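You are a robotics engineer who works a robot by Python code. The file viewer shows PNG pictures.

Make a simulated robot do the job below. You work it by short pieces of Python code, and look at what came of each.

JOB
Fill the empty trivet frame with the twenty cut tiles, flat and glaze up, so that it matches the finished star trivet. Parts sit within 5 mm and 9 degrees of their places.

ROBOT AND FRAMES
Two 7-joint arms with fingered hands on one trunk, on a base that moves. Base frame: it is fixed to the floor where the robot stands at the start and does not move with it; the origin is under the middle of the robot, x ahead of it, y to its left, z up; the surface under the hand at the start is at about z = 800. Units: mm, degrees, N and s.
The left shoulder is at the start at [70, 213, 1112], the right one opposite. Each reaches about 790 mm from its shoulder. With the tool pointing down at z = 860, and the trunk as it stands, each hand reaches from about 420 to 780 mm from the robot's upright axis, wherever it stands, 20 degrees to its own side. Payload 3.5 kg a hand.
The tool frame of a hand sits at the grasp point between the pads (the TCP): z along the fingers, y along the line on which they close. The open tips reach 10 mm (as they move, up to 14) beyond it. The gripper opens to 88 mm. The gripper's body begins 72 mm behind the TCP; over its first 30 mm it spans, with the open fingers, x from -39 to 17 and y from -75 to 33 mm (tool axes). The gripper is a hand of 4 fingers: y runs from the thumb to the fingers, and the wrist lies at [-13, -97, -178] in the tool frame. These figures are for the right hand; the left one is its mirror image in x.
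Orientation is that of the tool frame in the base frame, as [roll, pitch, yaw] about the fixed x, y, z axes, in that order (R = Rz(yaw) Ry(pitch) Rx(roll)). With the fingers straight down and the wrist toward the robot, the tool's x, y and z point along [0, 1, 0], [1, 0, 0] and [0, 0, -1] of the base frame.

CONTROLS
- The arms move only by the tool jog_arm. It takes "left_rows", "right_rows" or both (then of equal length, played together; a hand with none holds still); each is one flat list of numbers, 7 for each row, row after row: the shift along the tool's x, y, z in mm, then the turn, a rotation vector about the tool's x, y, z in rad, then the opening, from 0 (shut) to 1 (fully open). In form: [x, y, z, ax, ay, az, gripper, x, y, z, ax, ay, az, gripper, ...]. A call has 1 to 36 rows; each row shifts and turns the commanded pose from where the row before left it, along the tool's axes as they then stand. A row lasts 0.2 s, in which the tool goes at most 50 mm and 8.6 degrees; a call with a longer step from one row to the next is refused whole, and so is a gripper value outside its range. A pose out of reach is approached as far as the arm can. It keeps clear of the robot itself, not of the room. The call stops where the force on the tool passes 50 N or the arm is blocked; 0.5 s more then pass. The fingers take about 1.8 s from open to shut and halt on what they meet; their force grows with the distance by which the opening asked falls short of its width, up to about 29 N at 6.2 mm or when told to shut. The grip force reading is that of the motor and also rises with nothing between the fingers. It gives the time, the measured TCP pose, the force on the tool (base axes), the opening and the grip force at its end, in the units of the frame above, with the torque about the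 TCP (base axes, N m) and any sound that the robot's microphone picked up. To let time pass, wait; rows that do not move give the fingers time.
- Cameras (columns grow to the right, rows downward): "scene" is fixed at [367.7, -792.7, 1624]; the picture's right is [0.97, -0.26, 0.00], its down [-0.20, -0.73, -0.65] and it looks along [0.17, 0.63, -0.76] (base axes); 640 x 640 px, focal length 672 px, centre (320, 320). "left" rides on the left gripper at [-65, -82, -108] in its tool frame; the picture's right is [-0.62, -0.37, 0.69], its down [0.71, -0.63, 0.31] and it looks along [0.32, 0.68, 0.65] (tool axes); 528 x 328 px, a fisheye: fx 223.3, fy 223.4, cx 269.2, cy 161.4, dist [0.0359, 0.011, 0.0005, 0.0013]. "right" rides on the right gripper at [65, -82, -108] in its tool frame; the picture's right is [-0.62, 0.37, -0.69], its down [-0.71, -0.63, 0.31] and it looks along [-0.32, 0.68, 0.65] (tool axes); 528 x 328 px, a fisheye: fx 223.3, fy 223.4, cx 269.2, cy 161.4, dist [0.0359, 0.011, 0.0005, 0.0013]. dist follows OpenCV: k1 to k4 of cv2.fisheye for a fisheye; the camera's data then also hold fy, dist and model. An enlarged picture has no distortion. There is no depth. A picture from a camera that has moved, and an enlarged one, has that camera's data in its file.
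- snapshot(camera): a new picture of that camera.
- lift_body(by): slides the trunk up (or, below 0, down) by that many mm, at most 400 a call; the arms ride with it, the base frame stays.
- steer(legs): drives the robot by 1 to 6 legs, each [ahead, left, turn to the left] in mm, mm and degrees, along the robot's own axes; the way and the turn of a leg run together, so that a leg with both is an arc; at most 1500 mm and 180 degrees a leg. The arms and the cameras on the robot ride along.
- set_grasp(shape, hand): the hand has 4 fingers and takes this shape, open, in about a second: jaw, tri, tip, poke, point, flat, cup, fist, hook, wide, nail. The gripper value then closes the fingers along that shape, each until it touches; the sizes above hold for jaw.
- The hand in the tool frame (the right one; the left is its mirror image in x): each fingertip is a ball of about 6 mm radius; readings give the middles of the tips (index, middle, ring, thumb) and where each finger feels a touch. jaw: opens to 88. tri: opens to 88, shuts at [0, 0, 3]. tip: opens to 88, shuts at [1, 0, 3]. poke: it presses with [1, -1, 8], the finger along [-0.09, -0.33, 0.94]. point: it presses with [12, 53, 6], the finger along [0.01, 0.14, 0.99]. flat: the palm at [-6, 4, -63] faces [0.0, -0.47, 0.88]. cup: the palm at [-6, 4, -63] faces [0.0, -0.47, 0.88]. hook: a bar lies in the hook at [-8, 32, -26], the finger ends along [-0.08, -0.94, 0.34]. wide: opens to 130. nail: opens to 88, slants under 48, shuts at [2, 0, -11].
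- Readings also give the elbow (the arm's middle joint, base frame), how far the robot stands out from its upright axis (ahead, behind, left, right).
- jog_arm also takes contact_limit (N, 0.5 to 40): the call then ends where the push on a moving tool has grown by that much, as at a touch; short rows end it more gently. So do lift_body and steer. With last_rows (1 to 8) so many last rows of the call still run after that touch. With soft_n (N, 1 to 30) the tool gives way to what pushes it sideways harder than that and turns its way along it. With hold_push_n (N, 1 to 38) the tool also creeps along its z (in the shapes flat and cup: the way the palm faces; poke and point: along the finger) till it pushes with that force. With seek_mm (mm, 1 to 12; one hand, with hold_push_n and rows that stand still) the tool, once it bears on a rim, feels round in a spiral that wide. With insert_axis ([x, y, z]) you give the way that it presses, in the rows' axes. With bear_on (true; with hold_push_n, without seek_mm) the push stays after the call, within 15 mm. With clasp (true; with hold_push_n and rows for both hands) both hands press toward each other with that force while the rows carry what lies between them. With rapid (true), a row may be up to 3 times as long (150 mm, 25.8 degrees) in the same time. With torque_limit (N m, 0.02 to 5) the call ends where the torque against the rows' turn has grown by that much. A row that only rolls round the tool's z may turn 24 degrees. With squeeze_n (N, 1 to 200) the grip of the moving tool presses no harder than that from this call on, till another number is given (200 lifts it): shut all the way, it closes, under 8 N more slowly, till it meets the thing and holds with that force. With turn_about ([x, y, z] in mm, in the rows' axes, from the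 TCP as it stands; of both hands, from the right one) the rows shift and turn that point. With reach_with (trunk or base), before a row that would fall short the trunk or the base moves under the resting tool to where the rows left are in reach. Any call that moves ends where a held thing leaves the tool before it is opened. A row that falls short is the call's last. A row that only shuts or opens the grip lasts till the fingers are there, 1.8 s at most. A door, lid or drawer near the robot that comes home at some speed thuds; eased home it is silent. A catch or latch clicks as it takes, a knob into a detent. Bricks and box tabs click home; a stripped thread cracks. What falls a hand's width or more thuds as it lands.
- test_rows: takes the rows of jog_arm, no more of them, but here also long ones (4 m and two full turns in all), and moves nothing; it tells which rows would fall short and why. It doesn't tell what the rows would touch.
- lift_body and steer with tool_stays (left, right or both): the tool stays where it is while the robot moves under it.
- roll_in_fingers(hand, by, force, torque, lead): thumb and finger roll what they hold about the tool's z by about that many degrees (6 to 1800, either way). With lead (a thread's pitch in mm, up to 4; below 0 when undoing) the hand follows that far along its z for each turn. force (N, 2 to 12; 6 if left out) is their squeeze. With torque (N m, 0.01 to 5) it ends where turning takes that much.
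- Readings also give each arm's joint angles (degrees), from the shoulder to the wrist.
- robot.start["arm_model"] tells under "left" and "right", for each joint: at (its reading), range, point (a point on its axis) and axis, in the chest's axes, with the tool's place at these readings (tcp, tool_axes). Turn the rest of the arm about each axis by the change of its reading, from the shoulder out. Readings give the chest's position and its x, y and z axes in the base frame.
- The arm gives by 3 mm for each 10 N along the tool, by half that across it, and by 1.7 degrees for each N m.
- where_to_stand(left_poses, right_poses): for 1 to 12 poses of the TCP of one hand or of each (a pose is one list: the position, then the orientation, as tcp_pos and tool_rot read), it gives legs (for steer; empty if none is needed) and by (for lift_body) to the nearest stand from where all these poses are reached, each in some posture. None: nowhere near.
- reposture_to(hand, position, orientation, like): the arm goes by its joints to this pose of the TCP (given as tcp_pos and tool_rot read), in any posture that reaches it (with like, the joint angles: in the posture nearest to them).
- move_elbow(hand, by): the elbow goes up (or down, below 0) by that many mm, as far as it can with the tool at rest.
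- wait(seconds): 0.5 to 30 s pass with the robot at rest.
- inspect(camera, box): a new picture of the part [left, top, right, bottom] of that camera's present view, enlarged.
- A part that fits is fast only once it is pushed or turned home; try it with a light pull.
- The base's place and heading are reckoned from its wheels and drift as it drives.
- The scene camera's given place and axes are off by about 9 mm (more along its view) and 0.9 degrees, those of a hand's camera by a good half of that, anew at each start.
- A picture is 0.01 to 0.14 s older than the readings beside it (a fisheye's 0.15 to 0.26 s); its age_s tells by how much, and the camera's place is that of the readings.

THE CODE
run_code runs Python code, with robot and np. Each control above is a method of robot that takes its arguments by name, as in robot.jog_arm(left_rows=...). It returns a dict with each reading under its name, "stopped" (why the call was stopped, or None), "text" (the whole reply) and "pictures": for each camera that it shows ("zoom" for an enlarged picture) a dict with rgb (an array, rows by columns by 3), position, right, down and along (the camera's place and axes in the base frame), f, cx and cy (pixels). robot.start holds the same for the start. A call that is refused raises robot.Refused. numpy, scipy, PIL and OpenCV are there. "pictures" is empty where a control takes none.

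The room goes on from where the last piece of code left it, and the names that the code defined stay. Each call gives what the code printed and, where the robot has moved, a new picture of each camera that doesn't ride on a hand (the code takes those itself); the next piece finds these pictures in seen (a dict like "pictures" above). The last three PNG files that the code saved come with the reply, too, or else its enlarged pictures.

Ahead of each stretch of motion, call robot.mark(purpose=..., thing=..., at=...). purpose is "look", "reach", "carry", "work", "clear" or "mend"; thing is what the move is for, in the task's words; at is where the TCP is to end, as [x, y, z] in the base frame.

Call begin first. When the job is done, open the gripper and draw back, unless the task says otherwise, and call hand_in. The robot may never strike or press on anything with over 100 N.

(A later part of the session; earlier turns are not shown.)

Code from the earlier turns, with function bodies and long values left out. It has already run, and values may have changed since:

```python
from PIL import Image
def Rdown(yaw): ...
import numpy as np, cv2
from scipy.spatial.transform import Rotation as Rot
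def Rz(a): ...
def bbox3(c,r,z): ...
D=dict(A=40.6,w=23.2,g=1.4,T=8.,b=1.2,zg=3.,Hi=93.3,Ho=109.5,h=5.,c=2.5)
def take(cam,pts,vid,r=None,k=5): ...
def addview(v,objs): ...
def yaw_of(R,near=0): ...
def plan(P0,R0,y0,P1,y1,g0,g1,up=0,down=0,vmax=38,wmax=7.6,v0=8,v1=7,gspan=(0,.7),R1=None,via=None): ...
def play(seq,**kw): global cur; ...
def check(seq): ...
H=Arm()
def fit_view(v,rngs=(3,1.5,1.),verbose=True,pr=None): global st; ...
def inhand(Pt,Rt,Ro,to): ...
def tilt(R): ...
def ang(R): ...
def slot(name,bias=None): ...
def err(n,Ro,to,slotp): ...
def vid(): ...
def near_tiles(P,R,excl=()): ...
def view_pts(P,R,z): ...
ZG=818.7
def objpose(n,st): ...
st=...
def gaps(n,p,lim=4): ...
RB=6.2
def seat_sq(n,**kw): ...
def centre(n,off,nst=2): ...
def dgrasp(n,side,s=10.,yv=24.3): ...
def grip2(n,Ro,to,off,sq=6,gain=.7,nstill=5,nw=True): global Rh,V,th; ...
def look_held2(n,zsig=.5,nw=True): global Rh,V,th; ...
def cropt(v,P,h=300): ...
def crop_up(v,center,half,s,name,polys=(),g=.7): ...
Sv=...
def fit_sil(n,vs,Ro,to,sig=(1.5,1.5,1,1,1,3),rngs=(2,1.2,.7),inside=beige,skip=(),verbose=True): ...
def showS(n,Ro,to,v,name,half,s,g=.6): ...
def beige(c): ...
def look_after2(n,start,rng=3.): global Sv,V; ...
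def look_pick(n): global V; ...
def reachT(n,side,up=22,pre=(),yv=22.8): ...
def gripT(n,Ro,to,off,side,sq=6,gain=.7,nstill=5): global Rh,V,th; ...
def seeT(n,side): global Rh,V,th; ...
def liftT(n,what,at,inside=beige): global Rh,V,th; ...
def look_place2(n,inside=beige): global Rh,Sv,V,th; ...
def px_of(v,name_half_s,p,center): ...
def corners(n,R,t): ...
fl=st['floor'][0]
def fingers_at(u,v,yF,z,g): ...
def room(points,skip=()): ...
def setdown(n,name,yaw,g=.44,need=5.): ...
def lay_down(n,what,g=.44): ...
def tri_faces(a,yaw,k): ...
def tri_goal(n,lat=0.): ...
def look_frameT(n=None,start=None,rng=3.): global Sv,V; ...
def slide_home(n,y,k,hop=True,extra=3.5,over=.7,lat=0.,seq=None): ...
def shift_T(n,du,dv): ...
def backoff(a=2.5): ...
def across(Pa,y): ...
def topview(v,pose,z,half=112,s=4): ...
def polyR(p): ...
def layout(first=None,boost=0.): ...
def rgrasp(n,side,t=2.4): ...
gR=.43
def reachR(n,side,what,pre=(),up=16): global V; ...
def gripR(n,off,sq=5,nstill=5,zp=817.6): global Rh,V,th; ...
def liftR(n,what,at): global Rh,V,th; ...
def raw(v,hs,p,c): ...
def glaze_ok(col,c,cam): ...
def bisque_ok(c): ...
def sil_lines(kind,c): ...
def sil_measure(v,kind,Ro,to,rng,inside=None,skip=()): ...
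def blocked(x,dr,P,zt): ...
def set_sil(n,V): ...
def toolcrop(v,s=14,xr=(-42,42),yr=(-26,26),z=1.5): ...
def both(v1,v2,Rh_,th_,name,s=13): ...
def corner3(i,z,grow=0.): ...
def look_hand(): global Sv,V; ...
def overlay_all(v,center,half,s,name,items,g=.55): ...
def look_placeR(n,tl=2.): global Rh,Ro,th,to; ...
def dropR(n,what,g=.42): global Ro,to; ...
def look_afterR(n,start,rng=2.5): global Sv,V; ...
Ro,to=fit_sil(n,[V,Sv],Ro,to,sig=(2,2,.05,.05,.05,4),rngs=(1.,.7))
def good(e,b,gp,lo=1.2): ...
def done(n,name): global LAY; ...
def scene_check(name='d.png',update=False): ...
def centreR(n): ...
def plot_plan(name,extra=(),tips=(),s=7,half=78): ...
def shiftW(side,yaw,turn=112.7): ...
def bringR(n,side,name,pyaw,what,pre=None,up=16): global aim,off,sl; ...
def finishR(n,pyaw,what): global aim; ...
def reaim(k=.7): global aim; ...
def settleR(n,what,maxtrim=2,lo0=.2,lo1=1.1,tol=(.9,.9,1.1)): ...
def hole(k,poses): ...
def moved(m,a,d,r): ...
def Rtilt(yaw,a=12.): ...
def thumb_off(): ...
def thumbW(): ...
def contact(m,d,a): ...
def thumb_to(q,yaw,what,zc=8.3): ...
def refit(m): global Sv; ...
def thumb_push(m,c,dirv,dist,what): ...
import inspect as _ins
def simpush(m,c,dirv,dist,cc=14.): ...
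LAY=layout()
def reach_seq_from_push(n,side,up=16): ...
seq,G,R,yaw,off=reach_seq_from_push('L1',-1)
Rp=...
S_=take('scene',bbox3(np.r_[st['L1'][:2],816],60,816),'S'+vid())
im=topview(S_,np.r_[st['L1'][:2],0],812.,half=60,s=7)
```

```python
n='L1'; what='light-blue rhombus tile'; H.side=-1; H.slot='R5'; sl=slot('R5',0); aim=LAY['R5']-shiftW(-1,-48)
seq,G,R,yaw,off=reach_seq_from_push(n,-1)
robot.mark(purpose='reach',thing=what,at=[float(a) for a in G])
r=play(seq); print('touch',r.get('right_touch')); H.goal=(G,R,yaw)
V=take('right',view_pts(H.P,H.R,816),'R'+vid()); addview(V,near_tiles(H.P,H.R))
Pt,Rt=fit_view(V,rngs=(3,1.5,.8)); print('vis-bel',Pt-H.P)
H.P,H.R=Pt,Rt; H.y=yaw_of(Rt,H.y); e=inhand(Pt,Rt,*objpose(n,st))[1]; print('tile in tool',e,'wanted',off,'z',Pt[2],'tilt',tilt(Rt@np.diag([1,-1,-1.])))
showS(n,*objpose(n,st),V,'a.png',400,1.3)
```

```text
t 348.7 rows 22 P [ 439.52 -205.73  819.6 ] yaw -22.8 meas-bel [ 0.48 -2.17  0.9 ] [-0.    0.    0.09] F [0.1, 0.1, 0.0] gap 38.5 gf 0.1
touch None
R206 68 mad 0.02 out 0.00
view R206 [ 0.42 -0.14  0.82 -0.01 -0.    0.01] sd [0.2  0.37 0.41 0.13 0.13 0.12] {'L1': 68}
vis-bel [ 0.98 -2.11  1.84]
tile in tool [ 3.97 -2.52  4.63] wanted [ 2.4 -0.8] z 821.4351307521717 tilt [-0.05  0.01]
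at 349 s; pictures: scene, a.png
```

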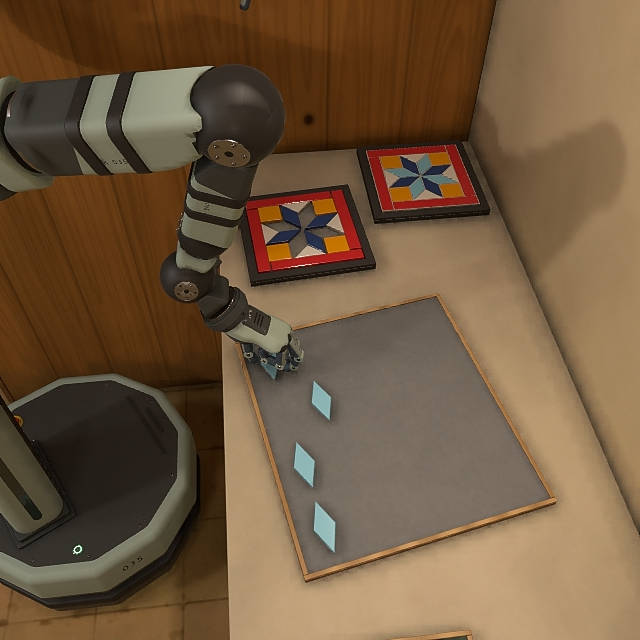

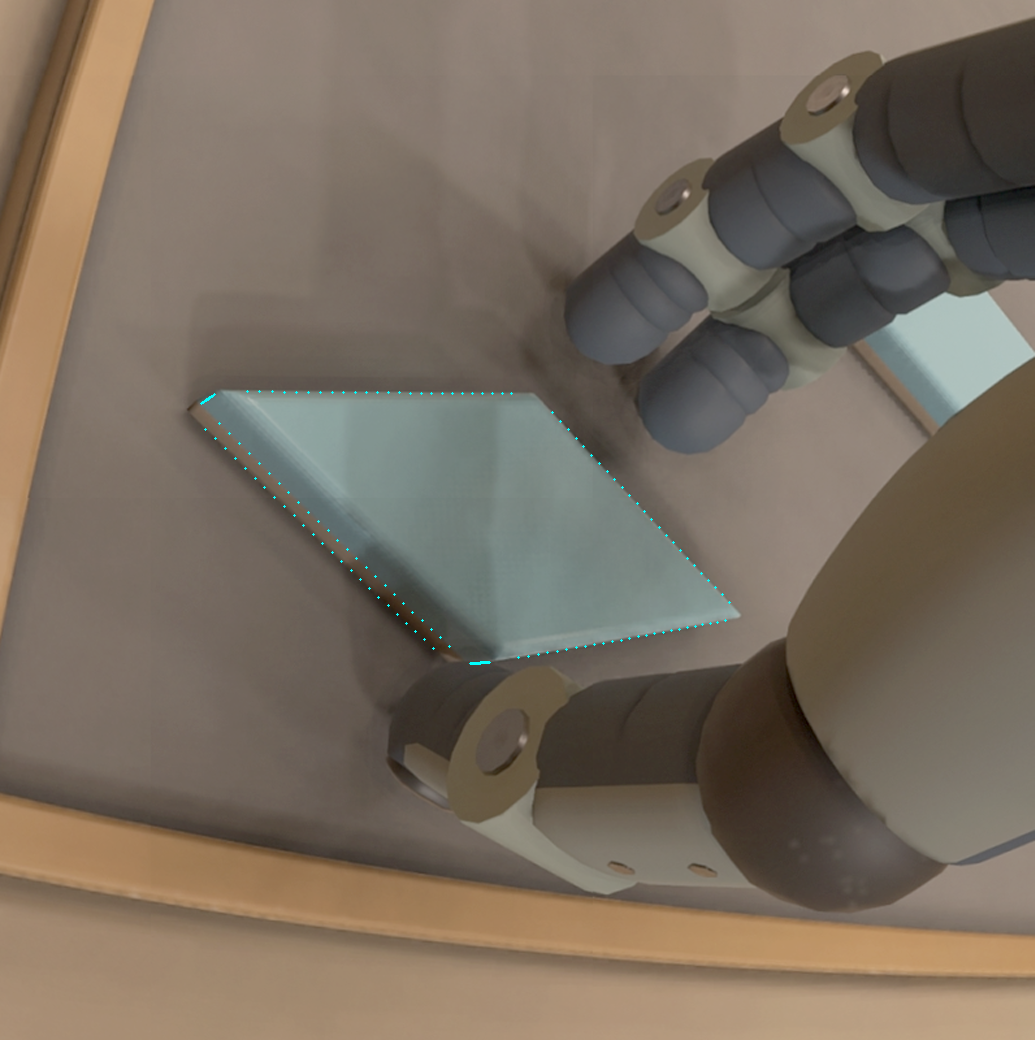

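```python
ok=finishR(n,-48,what); print(ok)
```

```text
t 350.5 rows 6 P [ 439.82 -206.37  817.6 ] yaw -22.8 meas-bel [-0.52  1.67  1.1 ] [0.13 0.05 0.09] F [-2.2, 0.9, 3.0] gap 22.1 gf 5.1
tips [[8.2, 15.8, 2.8], [-8.0, 14.6, 3.5], [-20.5, -4.3, -49.8], [0.1, -21.9, 3.0]] touch [[7.6, 11.3, 3.2], [-8.3, 11.8, 5.4], None, [-0.7, -18.6, 4.6]] Fmean [-1.28, 0.52, 3.6]
nothing seen
vis-bel [-0.64  0.7   0.83] points 0
tile L1 dx [-1.66  0.91 -0.42  0.1   0.02 -1.87] sd [0.22 0.33 0.44 0.42 0.48 0.27] [[(0, 17, -0.01), (1, 17, 0.38), (2, 14, 0.0), (3, 23, 0.03)]]
moved [-1.66  0.91] -1.87
IN HAND [ 2.67 -2.33  2.05] turn 110.56
t 352.0 rows 7 P [ 439.82 -206.37  828.6 ] yaw -22.8 meas-bel [-0.82  1.27 -0.5 ] [-0.    0.    0.09] F [-0.7, -0.2, 0.1] gap 22.0 gf 5.0
[[7.2, 16.0, 2.1], [-7.1, 15.4, 4.1], [-20.9, -3.9, -53.6], [0.1, -21.9, 3.0]] [[6.8, 10.5, 3.2], [-7.2, 11.2, 3.5], None, [0.5, -14.3, 2.7]]
nothing seen
vis-bel [-0.62  1.27  0.28]
tile L1 dx [ 0.39 -0.24 -0.14  1.34  0.17 -0.26] sd [0.2  0.28 0.38 0.58 1.16 0.34] [[(0, 17, -0.0), (1, 15, 0.39), (2, 14, 0.0), (3, 23, 0.03)]]
IN HAND [ 2.6  -1.88  2.19] turn 110.30 tilt [1.36 0.14] clear 9.9
t 355.9 rows 16 P [535.44  25.64 833.34] yaw -46.1 meas-bel [-0.34  0.06 -1.94] [-0.07  0.07  0.31] F [0.6, 0.4, 0.1] gap 22.1 gf 4.9
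touch [[6.6, 11.0, 3.5], [-7.7, 11.5, 3.4], None, [0.8, -16.7, 2.5]] q [104.4, 1.3, 32.4, 94.9, 66.6, 3.7, 67.8] elbow [422.8, -14.5, 1250.5]
vis-bel [ 0.97  0.82 -2.02] TCP over floor 18.5
sil dx [-0.03  0.48  0.42 -0.94  0.55 -0.59] sd [0.15 0.27 0.31 1.04 1.33 0.48] [('right', [(0, 'n', 19, 0.02), (1, 'f', 8, 0.68), (2, 'f', 10, 0.01), (3, 'f', 20, 0.02), (4, 'v', 2, -0.09), (6, 'g', 9, 0.0)]), ('scene', [(2, 'n', 11, 0.18), (3, 'f', 5, 0.52), (6, 'g', 10, 0.0)])]
 err [ 0.86  1.35 -0.37] bottom 8.70 tilt [0.25 0.23] in hand [ 2.92 -2.24  1.77] turn 109.7 {'S3': 4.5, 'Q4': 3.3, 'T1': 4.0, 'D3': 1.5, 'D4': 3.6, 'D1': 4.1, 'D2': 2.6}
 to aim [ 0.99  1.44 -0.52] gaps now {'S3': 4.5, 'Q4': 3.3, 'T1': 4.0, 'D3': 1.5, 'D4': 3.6, 'D1': 4.1, 'D2': 2.6} expected after the drop {'S3': 4.0, 'Q4': 3.2, 'T1': 4.1, 'D3': 1.9, 'D4': 4.3, 'D1': 3.8, 'D2': 2.4}
True
at 356 s; pictures: scene, c.png, a.png, b.png
```

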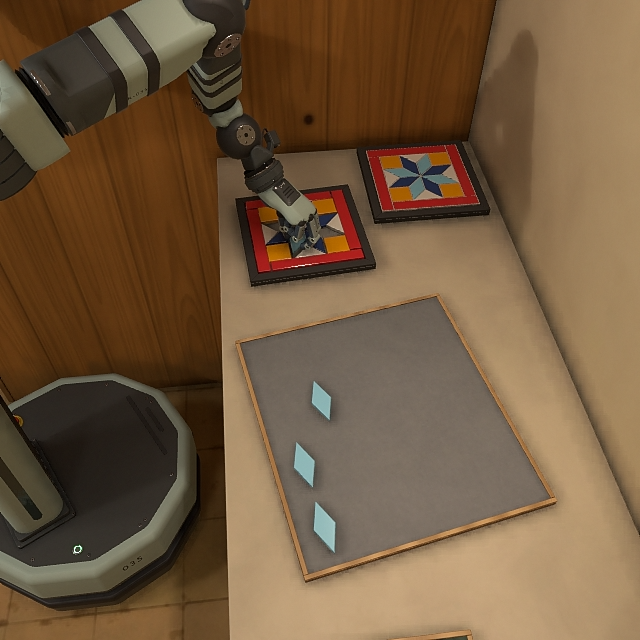

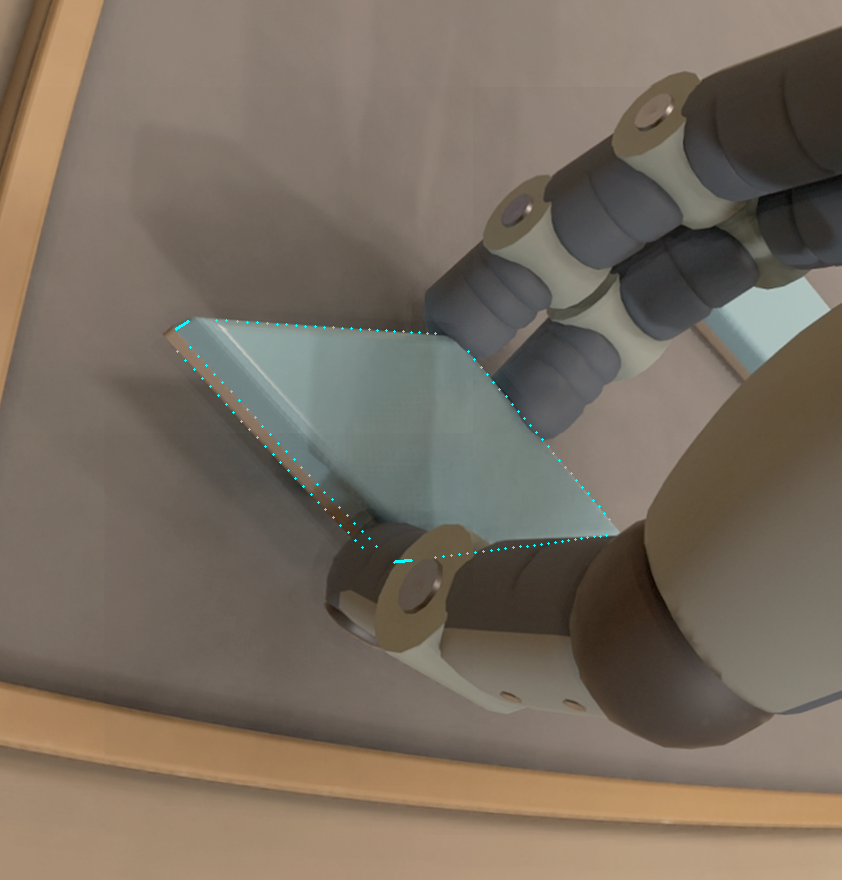

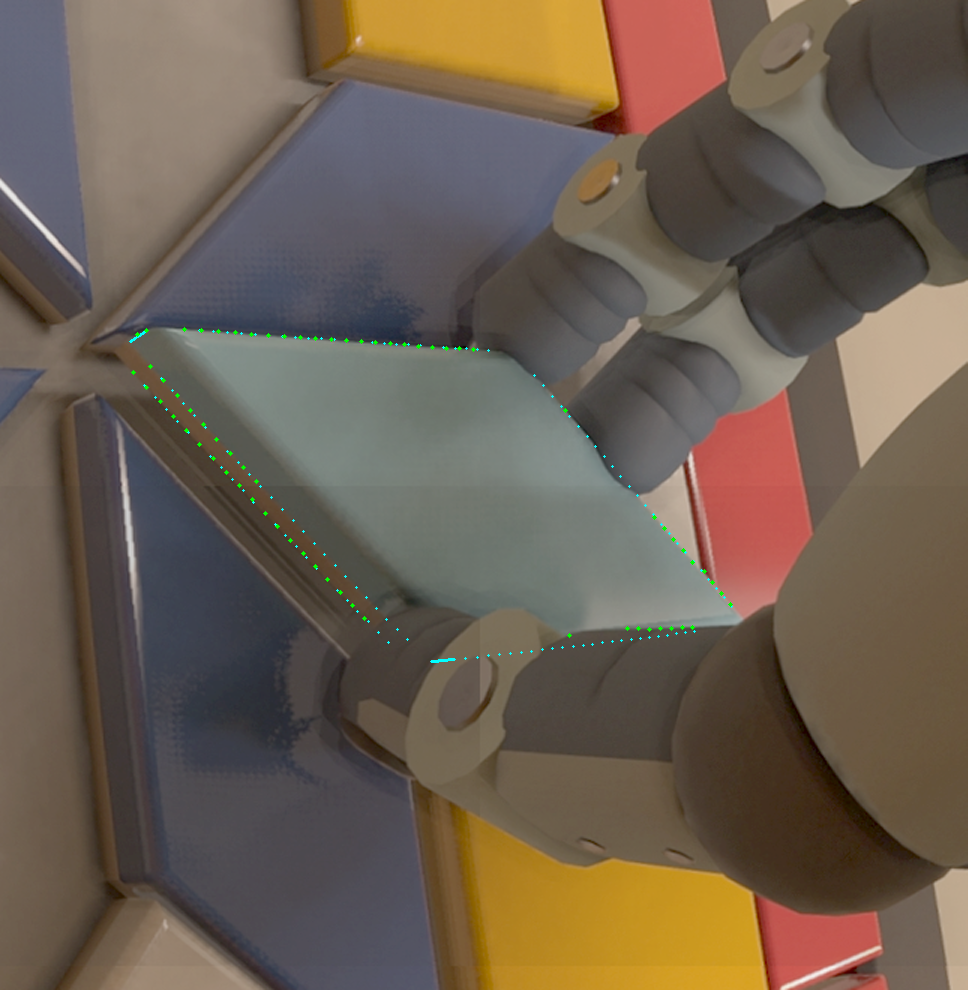

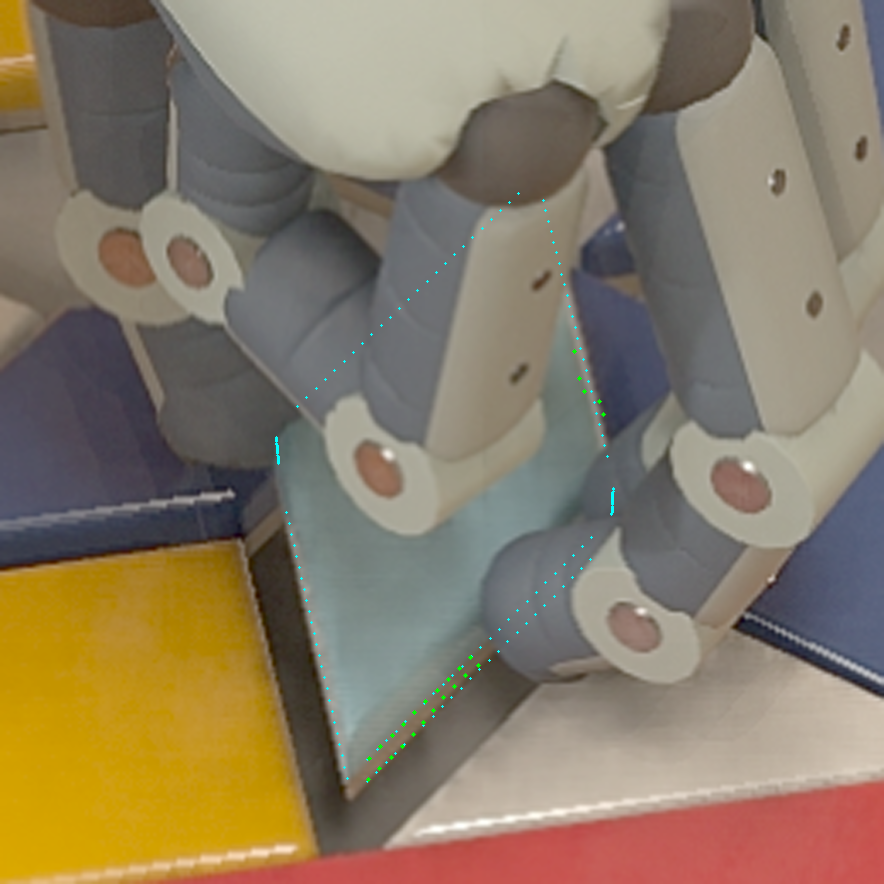

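```python
ok=settleR(n,what,maxtrim=1,lo0=1.2,lo1=1.5,tol=(1.1,1.1,1.3)); print(ok)
```

```text
to aim [ 0.99  1.44 -0.52] gaps now {'S3': 4.5, 'Q4': 3.3, 'T1': 4.0, 'D3': 1.5, 'D4': 3.6, 'D1': 4.1, 'D2': 2.6} expected after the drop {'S3': 4.0, 'Q4': 3.2, 'T1': 4.1, 'D3': 1.9, 'D4': 4.3, 'D1': 3.8, 'D2': 2.4}
trim [-0.88 -1.19  0.62]
t 356.6 rows 3 P [535.53  25.27 831.94] yaw -45.4 meas-bel [ 1.07 -2.67  0.76] [-0.07  0.07 -0.44] F [-0.7, 0.5, -0.2] gap 22.1 gf 4.9
vis-bel [ 0.66 -1.42 -0.39] TCP over floor 18.7
sil dx [ 0.16 -0.02 -0.08  0.09  0.12  0.22] sd [0.14 0.25 0.28 0.97 1.39 0.41] [('right', [(0, 'n', 19, -0.01), (1, 'f', 15, 0.53), (2, 'f', 10, -0.02), (3, 'f', 20, 0.08), (4, 'v', 2, -0.12), (6, 'g', 8, 0.05)]), ('scene', [(2, 'n', 10, -0.03), (3, 'f', 8, -0.32), (6, 'g', 10, -0.0)])]
 err [ 1.07 -1.19 -0.29] bottom 8.85 tilt [0.35 0.31] in hand [ 3.02 -2.11  1.86] turn 109.9 {'S3': 1.8, 'Q4': 3.5, 'T1': 2.1, 'D3': 1.4, 'D4': 3.6, 'D1': 5.9, 'D2': 4.5}
 to aim [ 1.07 -1.19 -0.29] gaps now {'S3': 1.8, 'Q4': 3.5, 'T1': 2.1, 'D3': 1.4, 'D4': 3.6, 'D2': 4.5} expected after the drop {'S3': 1.3, 'Q4': 3.4, 'T1': 2.2, 'D3': 1.7, 'D4': 4.3, 'D2': 4.2}
NOT released
False
at 357 s; pictures: scene, a.png, b.png
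```

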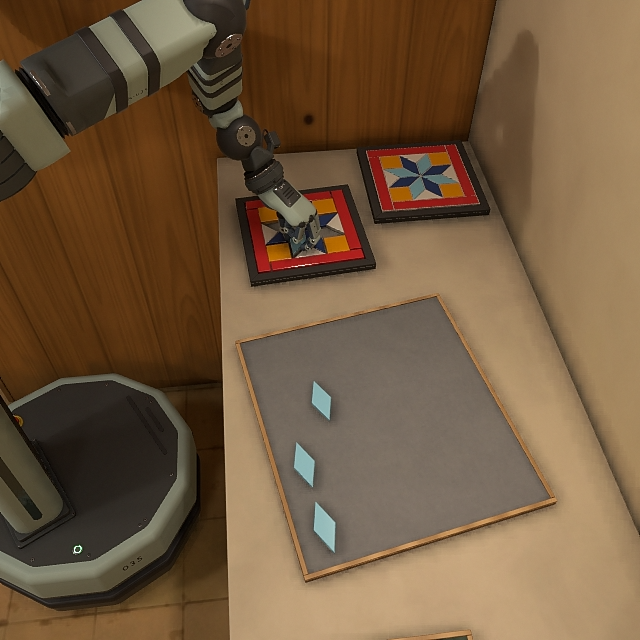

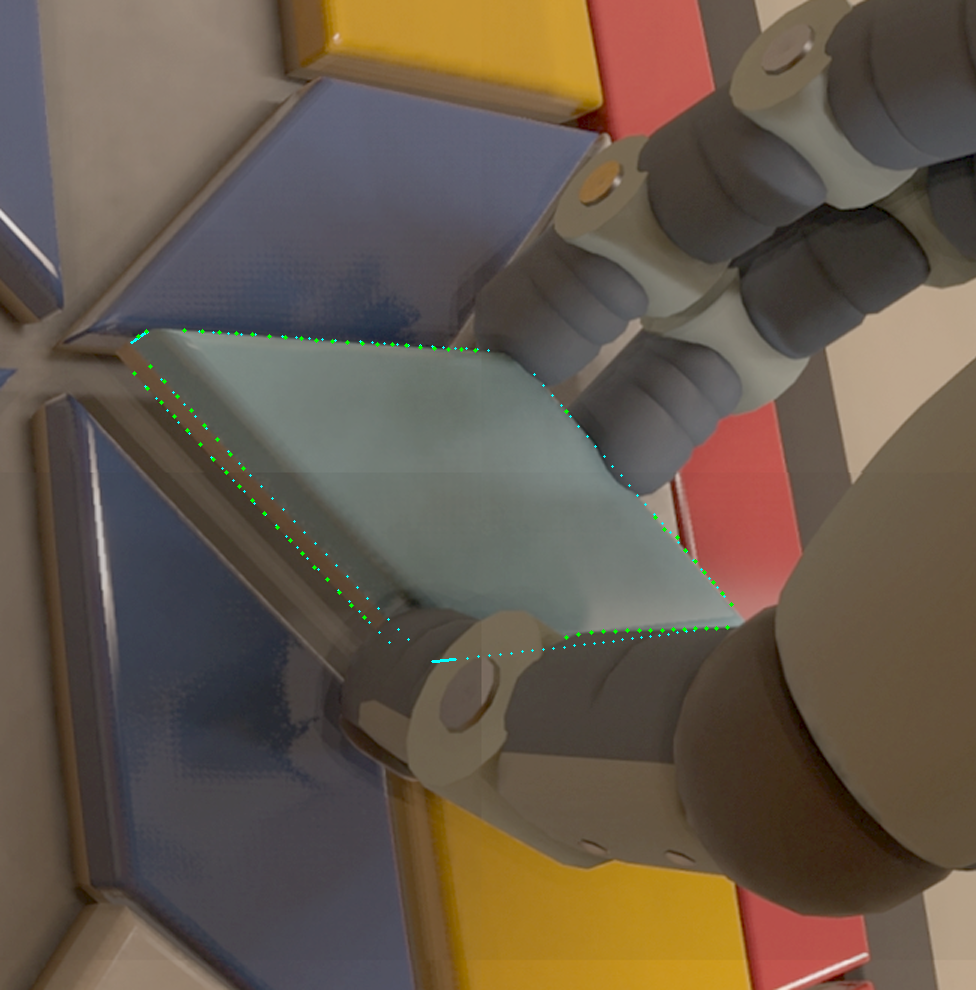

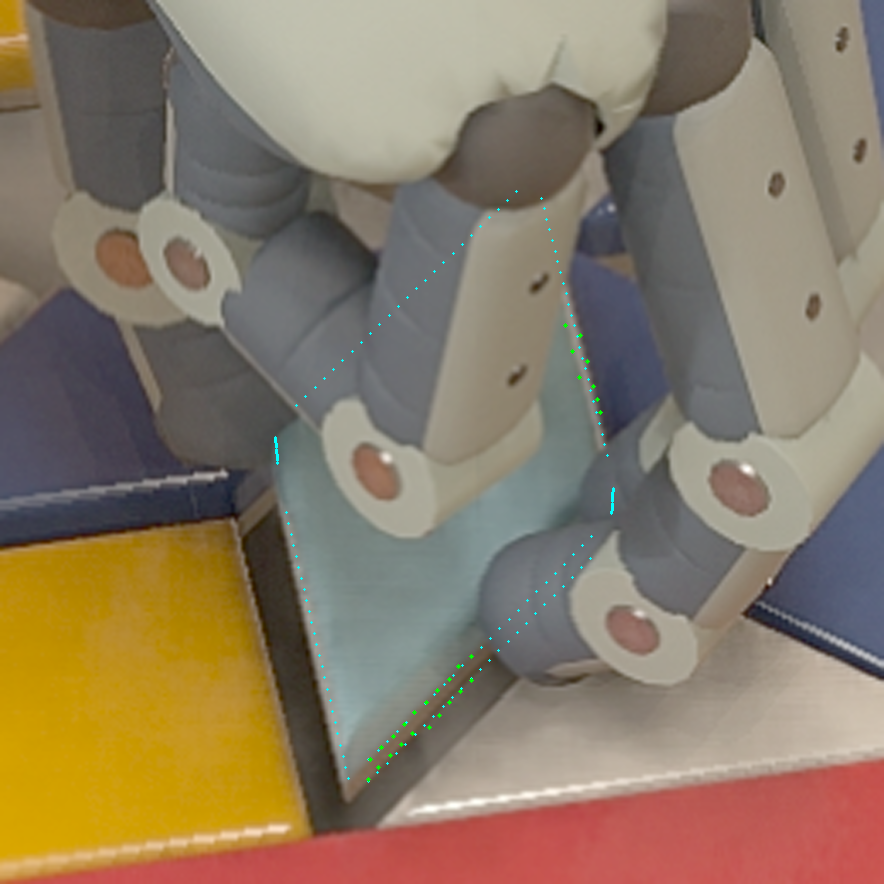

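```python
dropR(n,what,g=.44)
```

```text
t 358.2 rows 2 P [536.19  23.85 831.55] yaw -45.9 meas-bel [ 0.21 -1.15  1.15] [-0.01  0.02  0.07] F [0.3, -0.6, 0.7] gap 37.9 gf 0.0
touch None []
hand vis-bel [-0.31 -0.85  0.05]
sil dx [-2.59 -1.21  0.01 -0.    0.   -1.48] sd [0.12 0.19 0.05 0.05 0.05 0.28] [('right', [(0, 'n', 2, -0.4), (1, 'f', 12, -0.16), (2, 'f', 21, -0.03), (3, 'f', 21, -0.04), (4, 'v', 3, -0.42), (6, 'g', 20, 0.05)]), ('scene', [(0, 'f', 5, -0.2), (3, 'f', 4, 0.17), (4, 'v', 3, -0.32), (5, 'v', 1, -0.26), (6, 'g', 10, -0.17)])]
 FLAT fit: err [-2.14 -2.72 -2.02] gaps {'S3': 0.9, 'Q4': 0.2, 'T1': 2.8, 'D3': 3.6, 'D4': 5.2, 'D2': 3.7} shift on release [-2.53 -1.34 -1.48] hand yaw -46
at 358 s; pictures: scene, a.png, b.png
```

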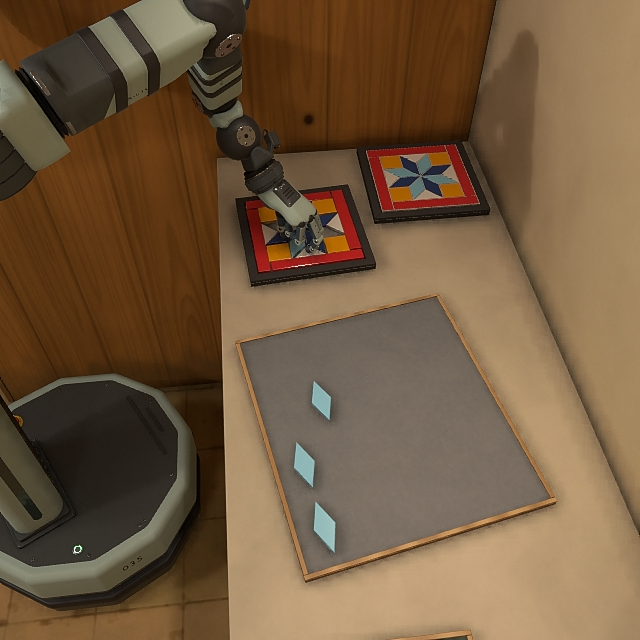

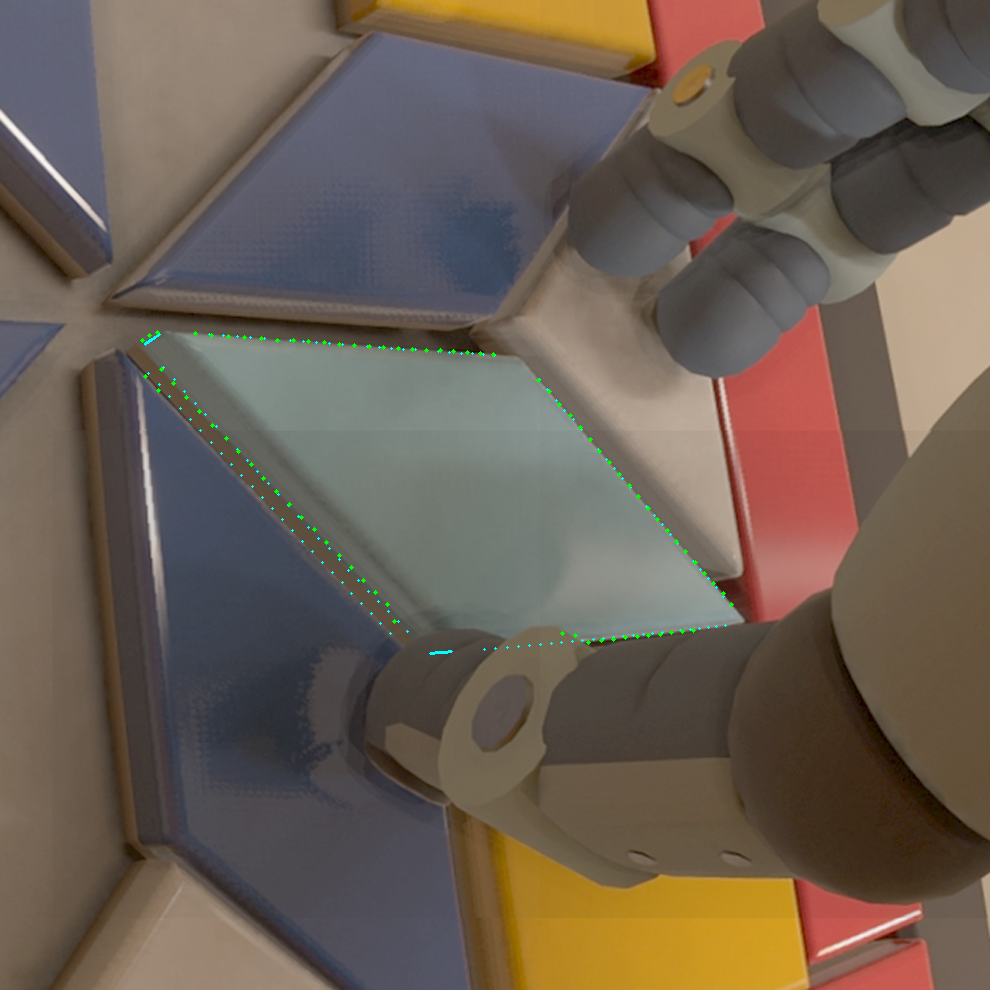

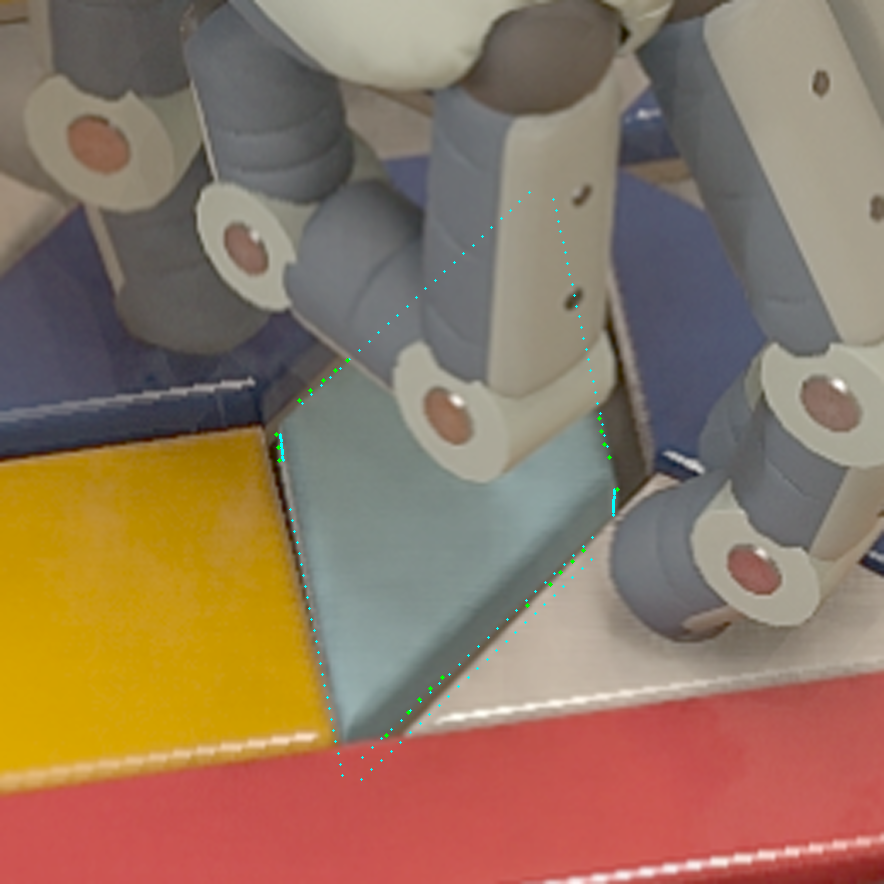

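```python
done(n,'R5')
n='L2'; ok=bringR(n,-1,'R1',-48,what); print(ok)
```

```text
('L1', -1, array([-2.7 , -0.93, -1.48]))
least gap 1.33
R1 [0.14 0.3  0.05] {'S4': 2.9, 'Q1': 2.2, 'T2': 2.8, 'D3': 4.0, 'D4': 2.5, 'D1': 2.1, 'L1': 3.1}
R3 [-0.98  1.33 -0.22] {'S2': 2.3, 'Q2': 1.8, 'T3': 3.4, 'D1': 2.1, 'D2': 1.6}
R7 [ 1.65 -1.27 -0.22] {'S1': 1.7, 'Q3': 2.0, 'T4': 2.5, 'D3': 1.3, 'D4': 1.4}
t 362.5 rows 20 P [ 496.42 -292.82  819.6 ] yaw -18.1 meas-bel [-0.42 -0.28  1.6 ] [0.13 0.06 0.06] F [0.4, 0.3, 0.5] gap 37.6 gf 0.1
touch None
R215 109 mad 0.05 out 0.00
view R215 [-0.01 -0.03 -0.7  -0.02  0.03  0.04] sd [0.14 0.26 0.26 0.11 0.12 0.09] {'L3': 38, 'L2': 71}
vis-bel [ 0.14 -0.27  1.44]
tile in tool [ 2.61 -1.    4.24] wanted [ 2.4 -0.8] z 821.044214404285
t 364.3 rows 6 P [ 496.56 -293.09  817.6 ] yaw -18.1 meas-bel [-0.26  1.79  1.6 ] [-0.19 -0.25  0.16] F [-0.6, 0.8, 2.8] gap 22.1 gf 5.6
tips [[6.6, 16.5, 2.7], [-7.1, 16.3, 2.4], [-20.4, -4.7, -51.8], [-0.7, -19.7, 3.5]] touch [[6.8, 12.1, 4.5], [-7.0, 12.1, 2.6], None, [1.4, -17.5, 5.1]] Fmean [-0.58, 0.31, 3.15]
vis-bel [-0.54  0.82  0.78] points 43
tile L2 dx [-1.05  0.06 -0.58  0.34  0.06 -1.42] sd [0.28 0.34 0.48 0.43 0.49 0.32] [[(0, 18, 0.03), (1, 10, 0.61), (2, 13, 0.03), (3, 22, 0.11)]]
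moved [-1.05  0.06] -1.42
IN HAND [ 1.73 -1.27  2.15] turn 110.93
t 365.8 rows 7 P [ 496.56 -293.09  828.6 ] yaw -18.1 meas-bel [ 0.34  1.69 -0.5 ] [-0.16 -0.16  0.06] F [0.8, 0.5, -0.5] gap 20.5 gf 4.6
[[7.5, 15.7, 3.4], [-7.1, 16.3, 2.4], [-20.8, -4.5, -52.7], [-0.8, -20.1, 3.1]] [[7.1, 11.4, 2.5], [-6.7, 11.7, 2.4], None, [-1.3, -15.7, 2.3]]
vis-bel [-0.07  1.13 -1.17]
tile L2 dx [-0.53 -0.39 -0.06 -0.14  0.    2.27] sd [0.22 0.28 0.38 0.61 1.24 0.35] [[(0, 17, -0.01), (1, 10, 0.42), (2, 14, -0.03), (3, 23, 0.06)]]
IN HAND [ 1.2  -1.65  2.21] turn 113.21 tilt [0.2 0.1] clear 8.4
t 370.1 rows 20 P [569.5   94.33 833.35] yaw -46.6 meas-bel [-0.3   0.97  0.45] [ 0.07  0.07 -0.1 ] F [-0.1, 0.4, -0.7] gap 20.6 gf 4.7
touch [[6.0, 12.3, 3.3], [-6.9, 12.3, 3.2], None, [-0.9, -14.4, 3.8]] q [99.2, -8.2, 33.0, 71.5, 68.5, -6.8, 57.6] elbow [401.5, 29.8, 1222.7]
vis-bel [-0.33  1.07  0.82] TCP over floor 21.3
sil dx [-0.22  0.62 -0.03 -1.87  0.97 -0.58] sd [0.21 0.36 0.32 1.14 1.68 0.53] [('right', [(0, 'n', 17, -0.27), (1, 'f', 3, 0.68), (2, 'f', 12, -0.1), (3, 'f', 14, -0.03)]), ('scene', [(0, 'f', 3, 0.74), (2, 'n', 13, 0.08), (3, 'f', 2, 0.59), (6, 'g', 9, -0.09)])]
 err [-0.65  1.66 -0.22] bottom 11.10 tilt [-1.23  1.23] in hand [ 1.47 -2.24  2.24] turn 112.6 {'S4': 0.3, 'Q1': 1.9, 'T2': 0.4, 'D3': 4.3, 'D4': 4.0, 'D1': 2.1, 'D2': 5.4, 'L1': 3.8}
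 to aim [-0.4   1.8   0.82] gaps now {'S4': 0.3, 'Q1': 1.9, 'T2': 0.4, 'D3': 4.3, 'D4': 4.0, 'D1': 2.1, 'L1': 3.8} expected after the drop {'S4': 1.2, 'Q1': 2.8, 'T2': 0.9, 'D4': 4.2, 'D1': 1.4, 'D2': 3.8, 'L1': 4.5}
True
at 370 s; pictures: scene, c.png, a.png, b.png
```

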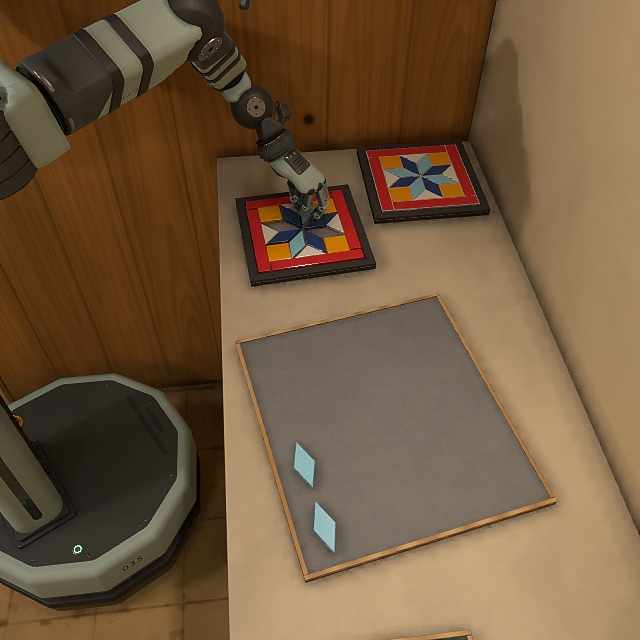

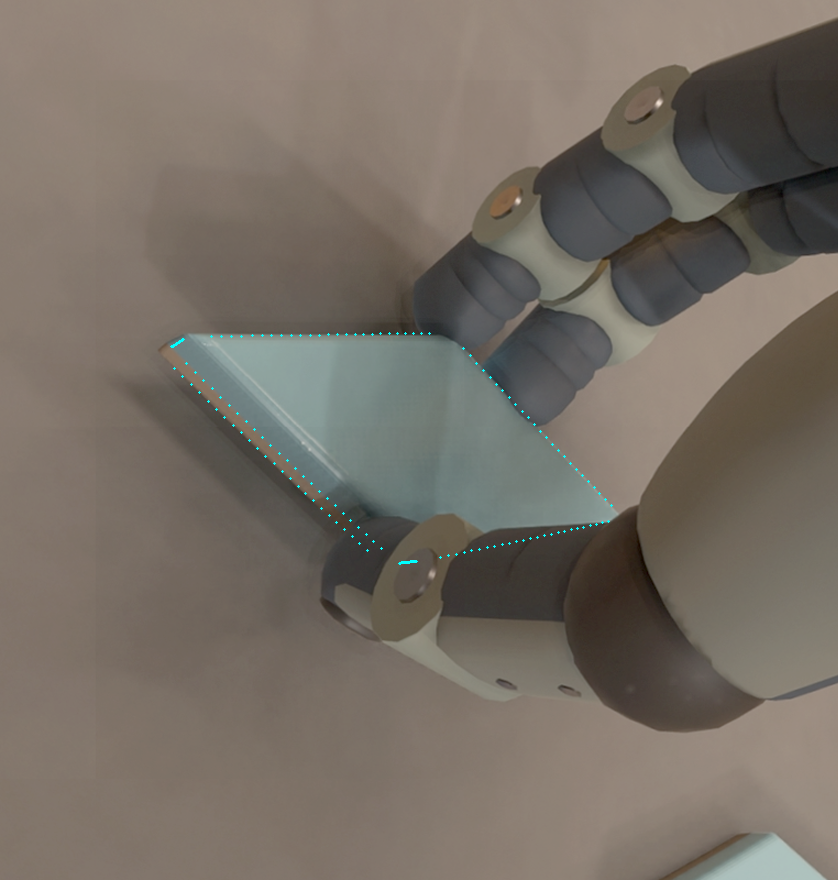

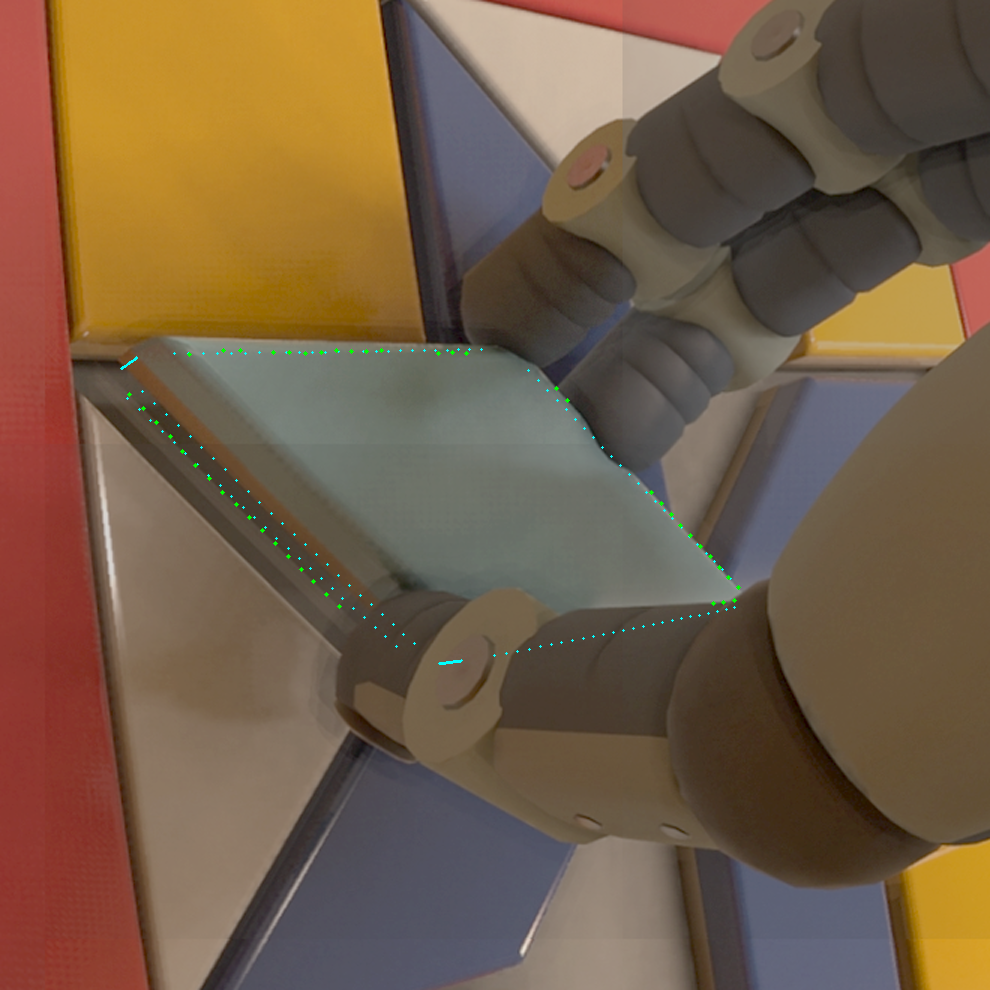

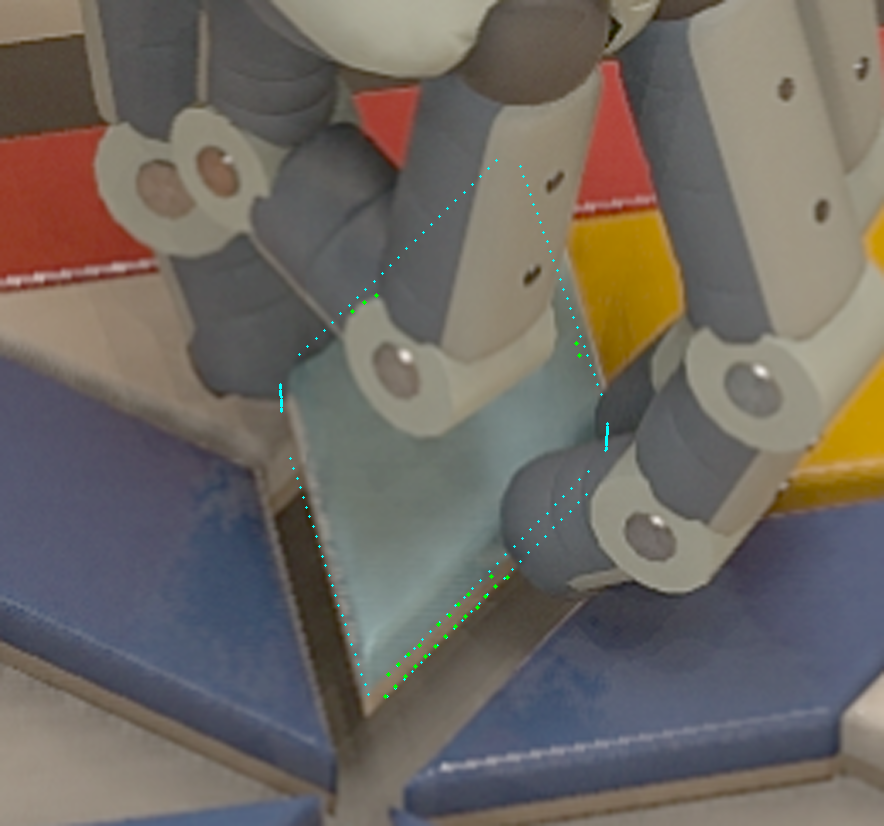

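```python
res_=[]
for da,dx in ((-2.5,0),(-3.5,0),(-2.,.7)):
    R0=Rz(ang(Ro)+da); t0=to+np.r_[dx,0,0]
    set_sil(n,V); R_,t_=fit_sil(n,[V,Sv],R0,t0,sig=(1.2,1.2,.5,1.5,1.5,2.5),rngs=(1.5,1.1,.8,.6))
    print(err(n,R_,t_,aim),inhand(H.P,H.R,R_,t_)[1],'turn %.1f'%((ang(R_)-H.y)%360),tilt(R_)); res_.append((R_,t_))
R_,t_=res_[0]
showS(n,R_,t_,V,'a.png',330,1.5,g=.5); showS(n,R_,t_,Sv,'b.png',130,3.4,g=.5)
```

```text
sil dx [-0.56 -1.29  0.37 -0.85  0.27  1.08] sd [0.19 0.28 0.29 0.92 1.18 0.47] [('right', [(0, 'n', 17, 0.01), (2, 'f', 11, -0.06), (3, 'f', 15, 0.04)]), ('scene', [(0, 'f', 2, 0.4), (2, 'n', 13, 0.13), (3, 'f', 2, 0.43), (6, 'g', 10, -0.13)])]
[-0.89  0.49 -0.61] [ 0.18 -1.7   1.87] turn 111.2 [-0.85  0.26]
sil dx [-0.53 -1.31  0.31 -0.97  0.35  1.96] sd [0.21 0.27 0.27 0.89 1.18 0.46] [('right', [(0, 'n', 17, 0.0), (2, 'f', 11, -0.06), (3, 'f', 14, 0.07)]), ('scene', [(0, 'f', 2, 0.33), (2, 'n', 13, 0.11), (3, 'f', 1, 0.45), (6, 'g', 11, -0.04)])]
[-0.86  0.46 -0.73] [ 0.18 -1.66  1.93] turn 111.1 [-0.98  0.33]
sil dx [-1.23 -1.28  0.36 -0.84  0.3   0.58] sd [0.19 0.28 0.29 0.91 1.19 0.47] [('right', [(0, 'n', 17, 0.0), (2, 'f', 11, -0.05), (3, 'f', 15, 0.06)]), ('scene', [(0, 'f', 2, 0.38), (2, 'n', 13, 0.15), (3, 'f', 2, 0.45), (6, 'g', 10, -0.12)])]
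[-0.86  0.5  -0.61] [ 0.21 -1.69  1.88] turn 111.2 [-0.84  0.29]
at 370 s; pictures: a.png, b.png
```

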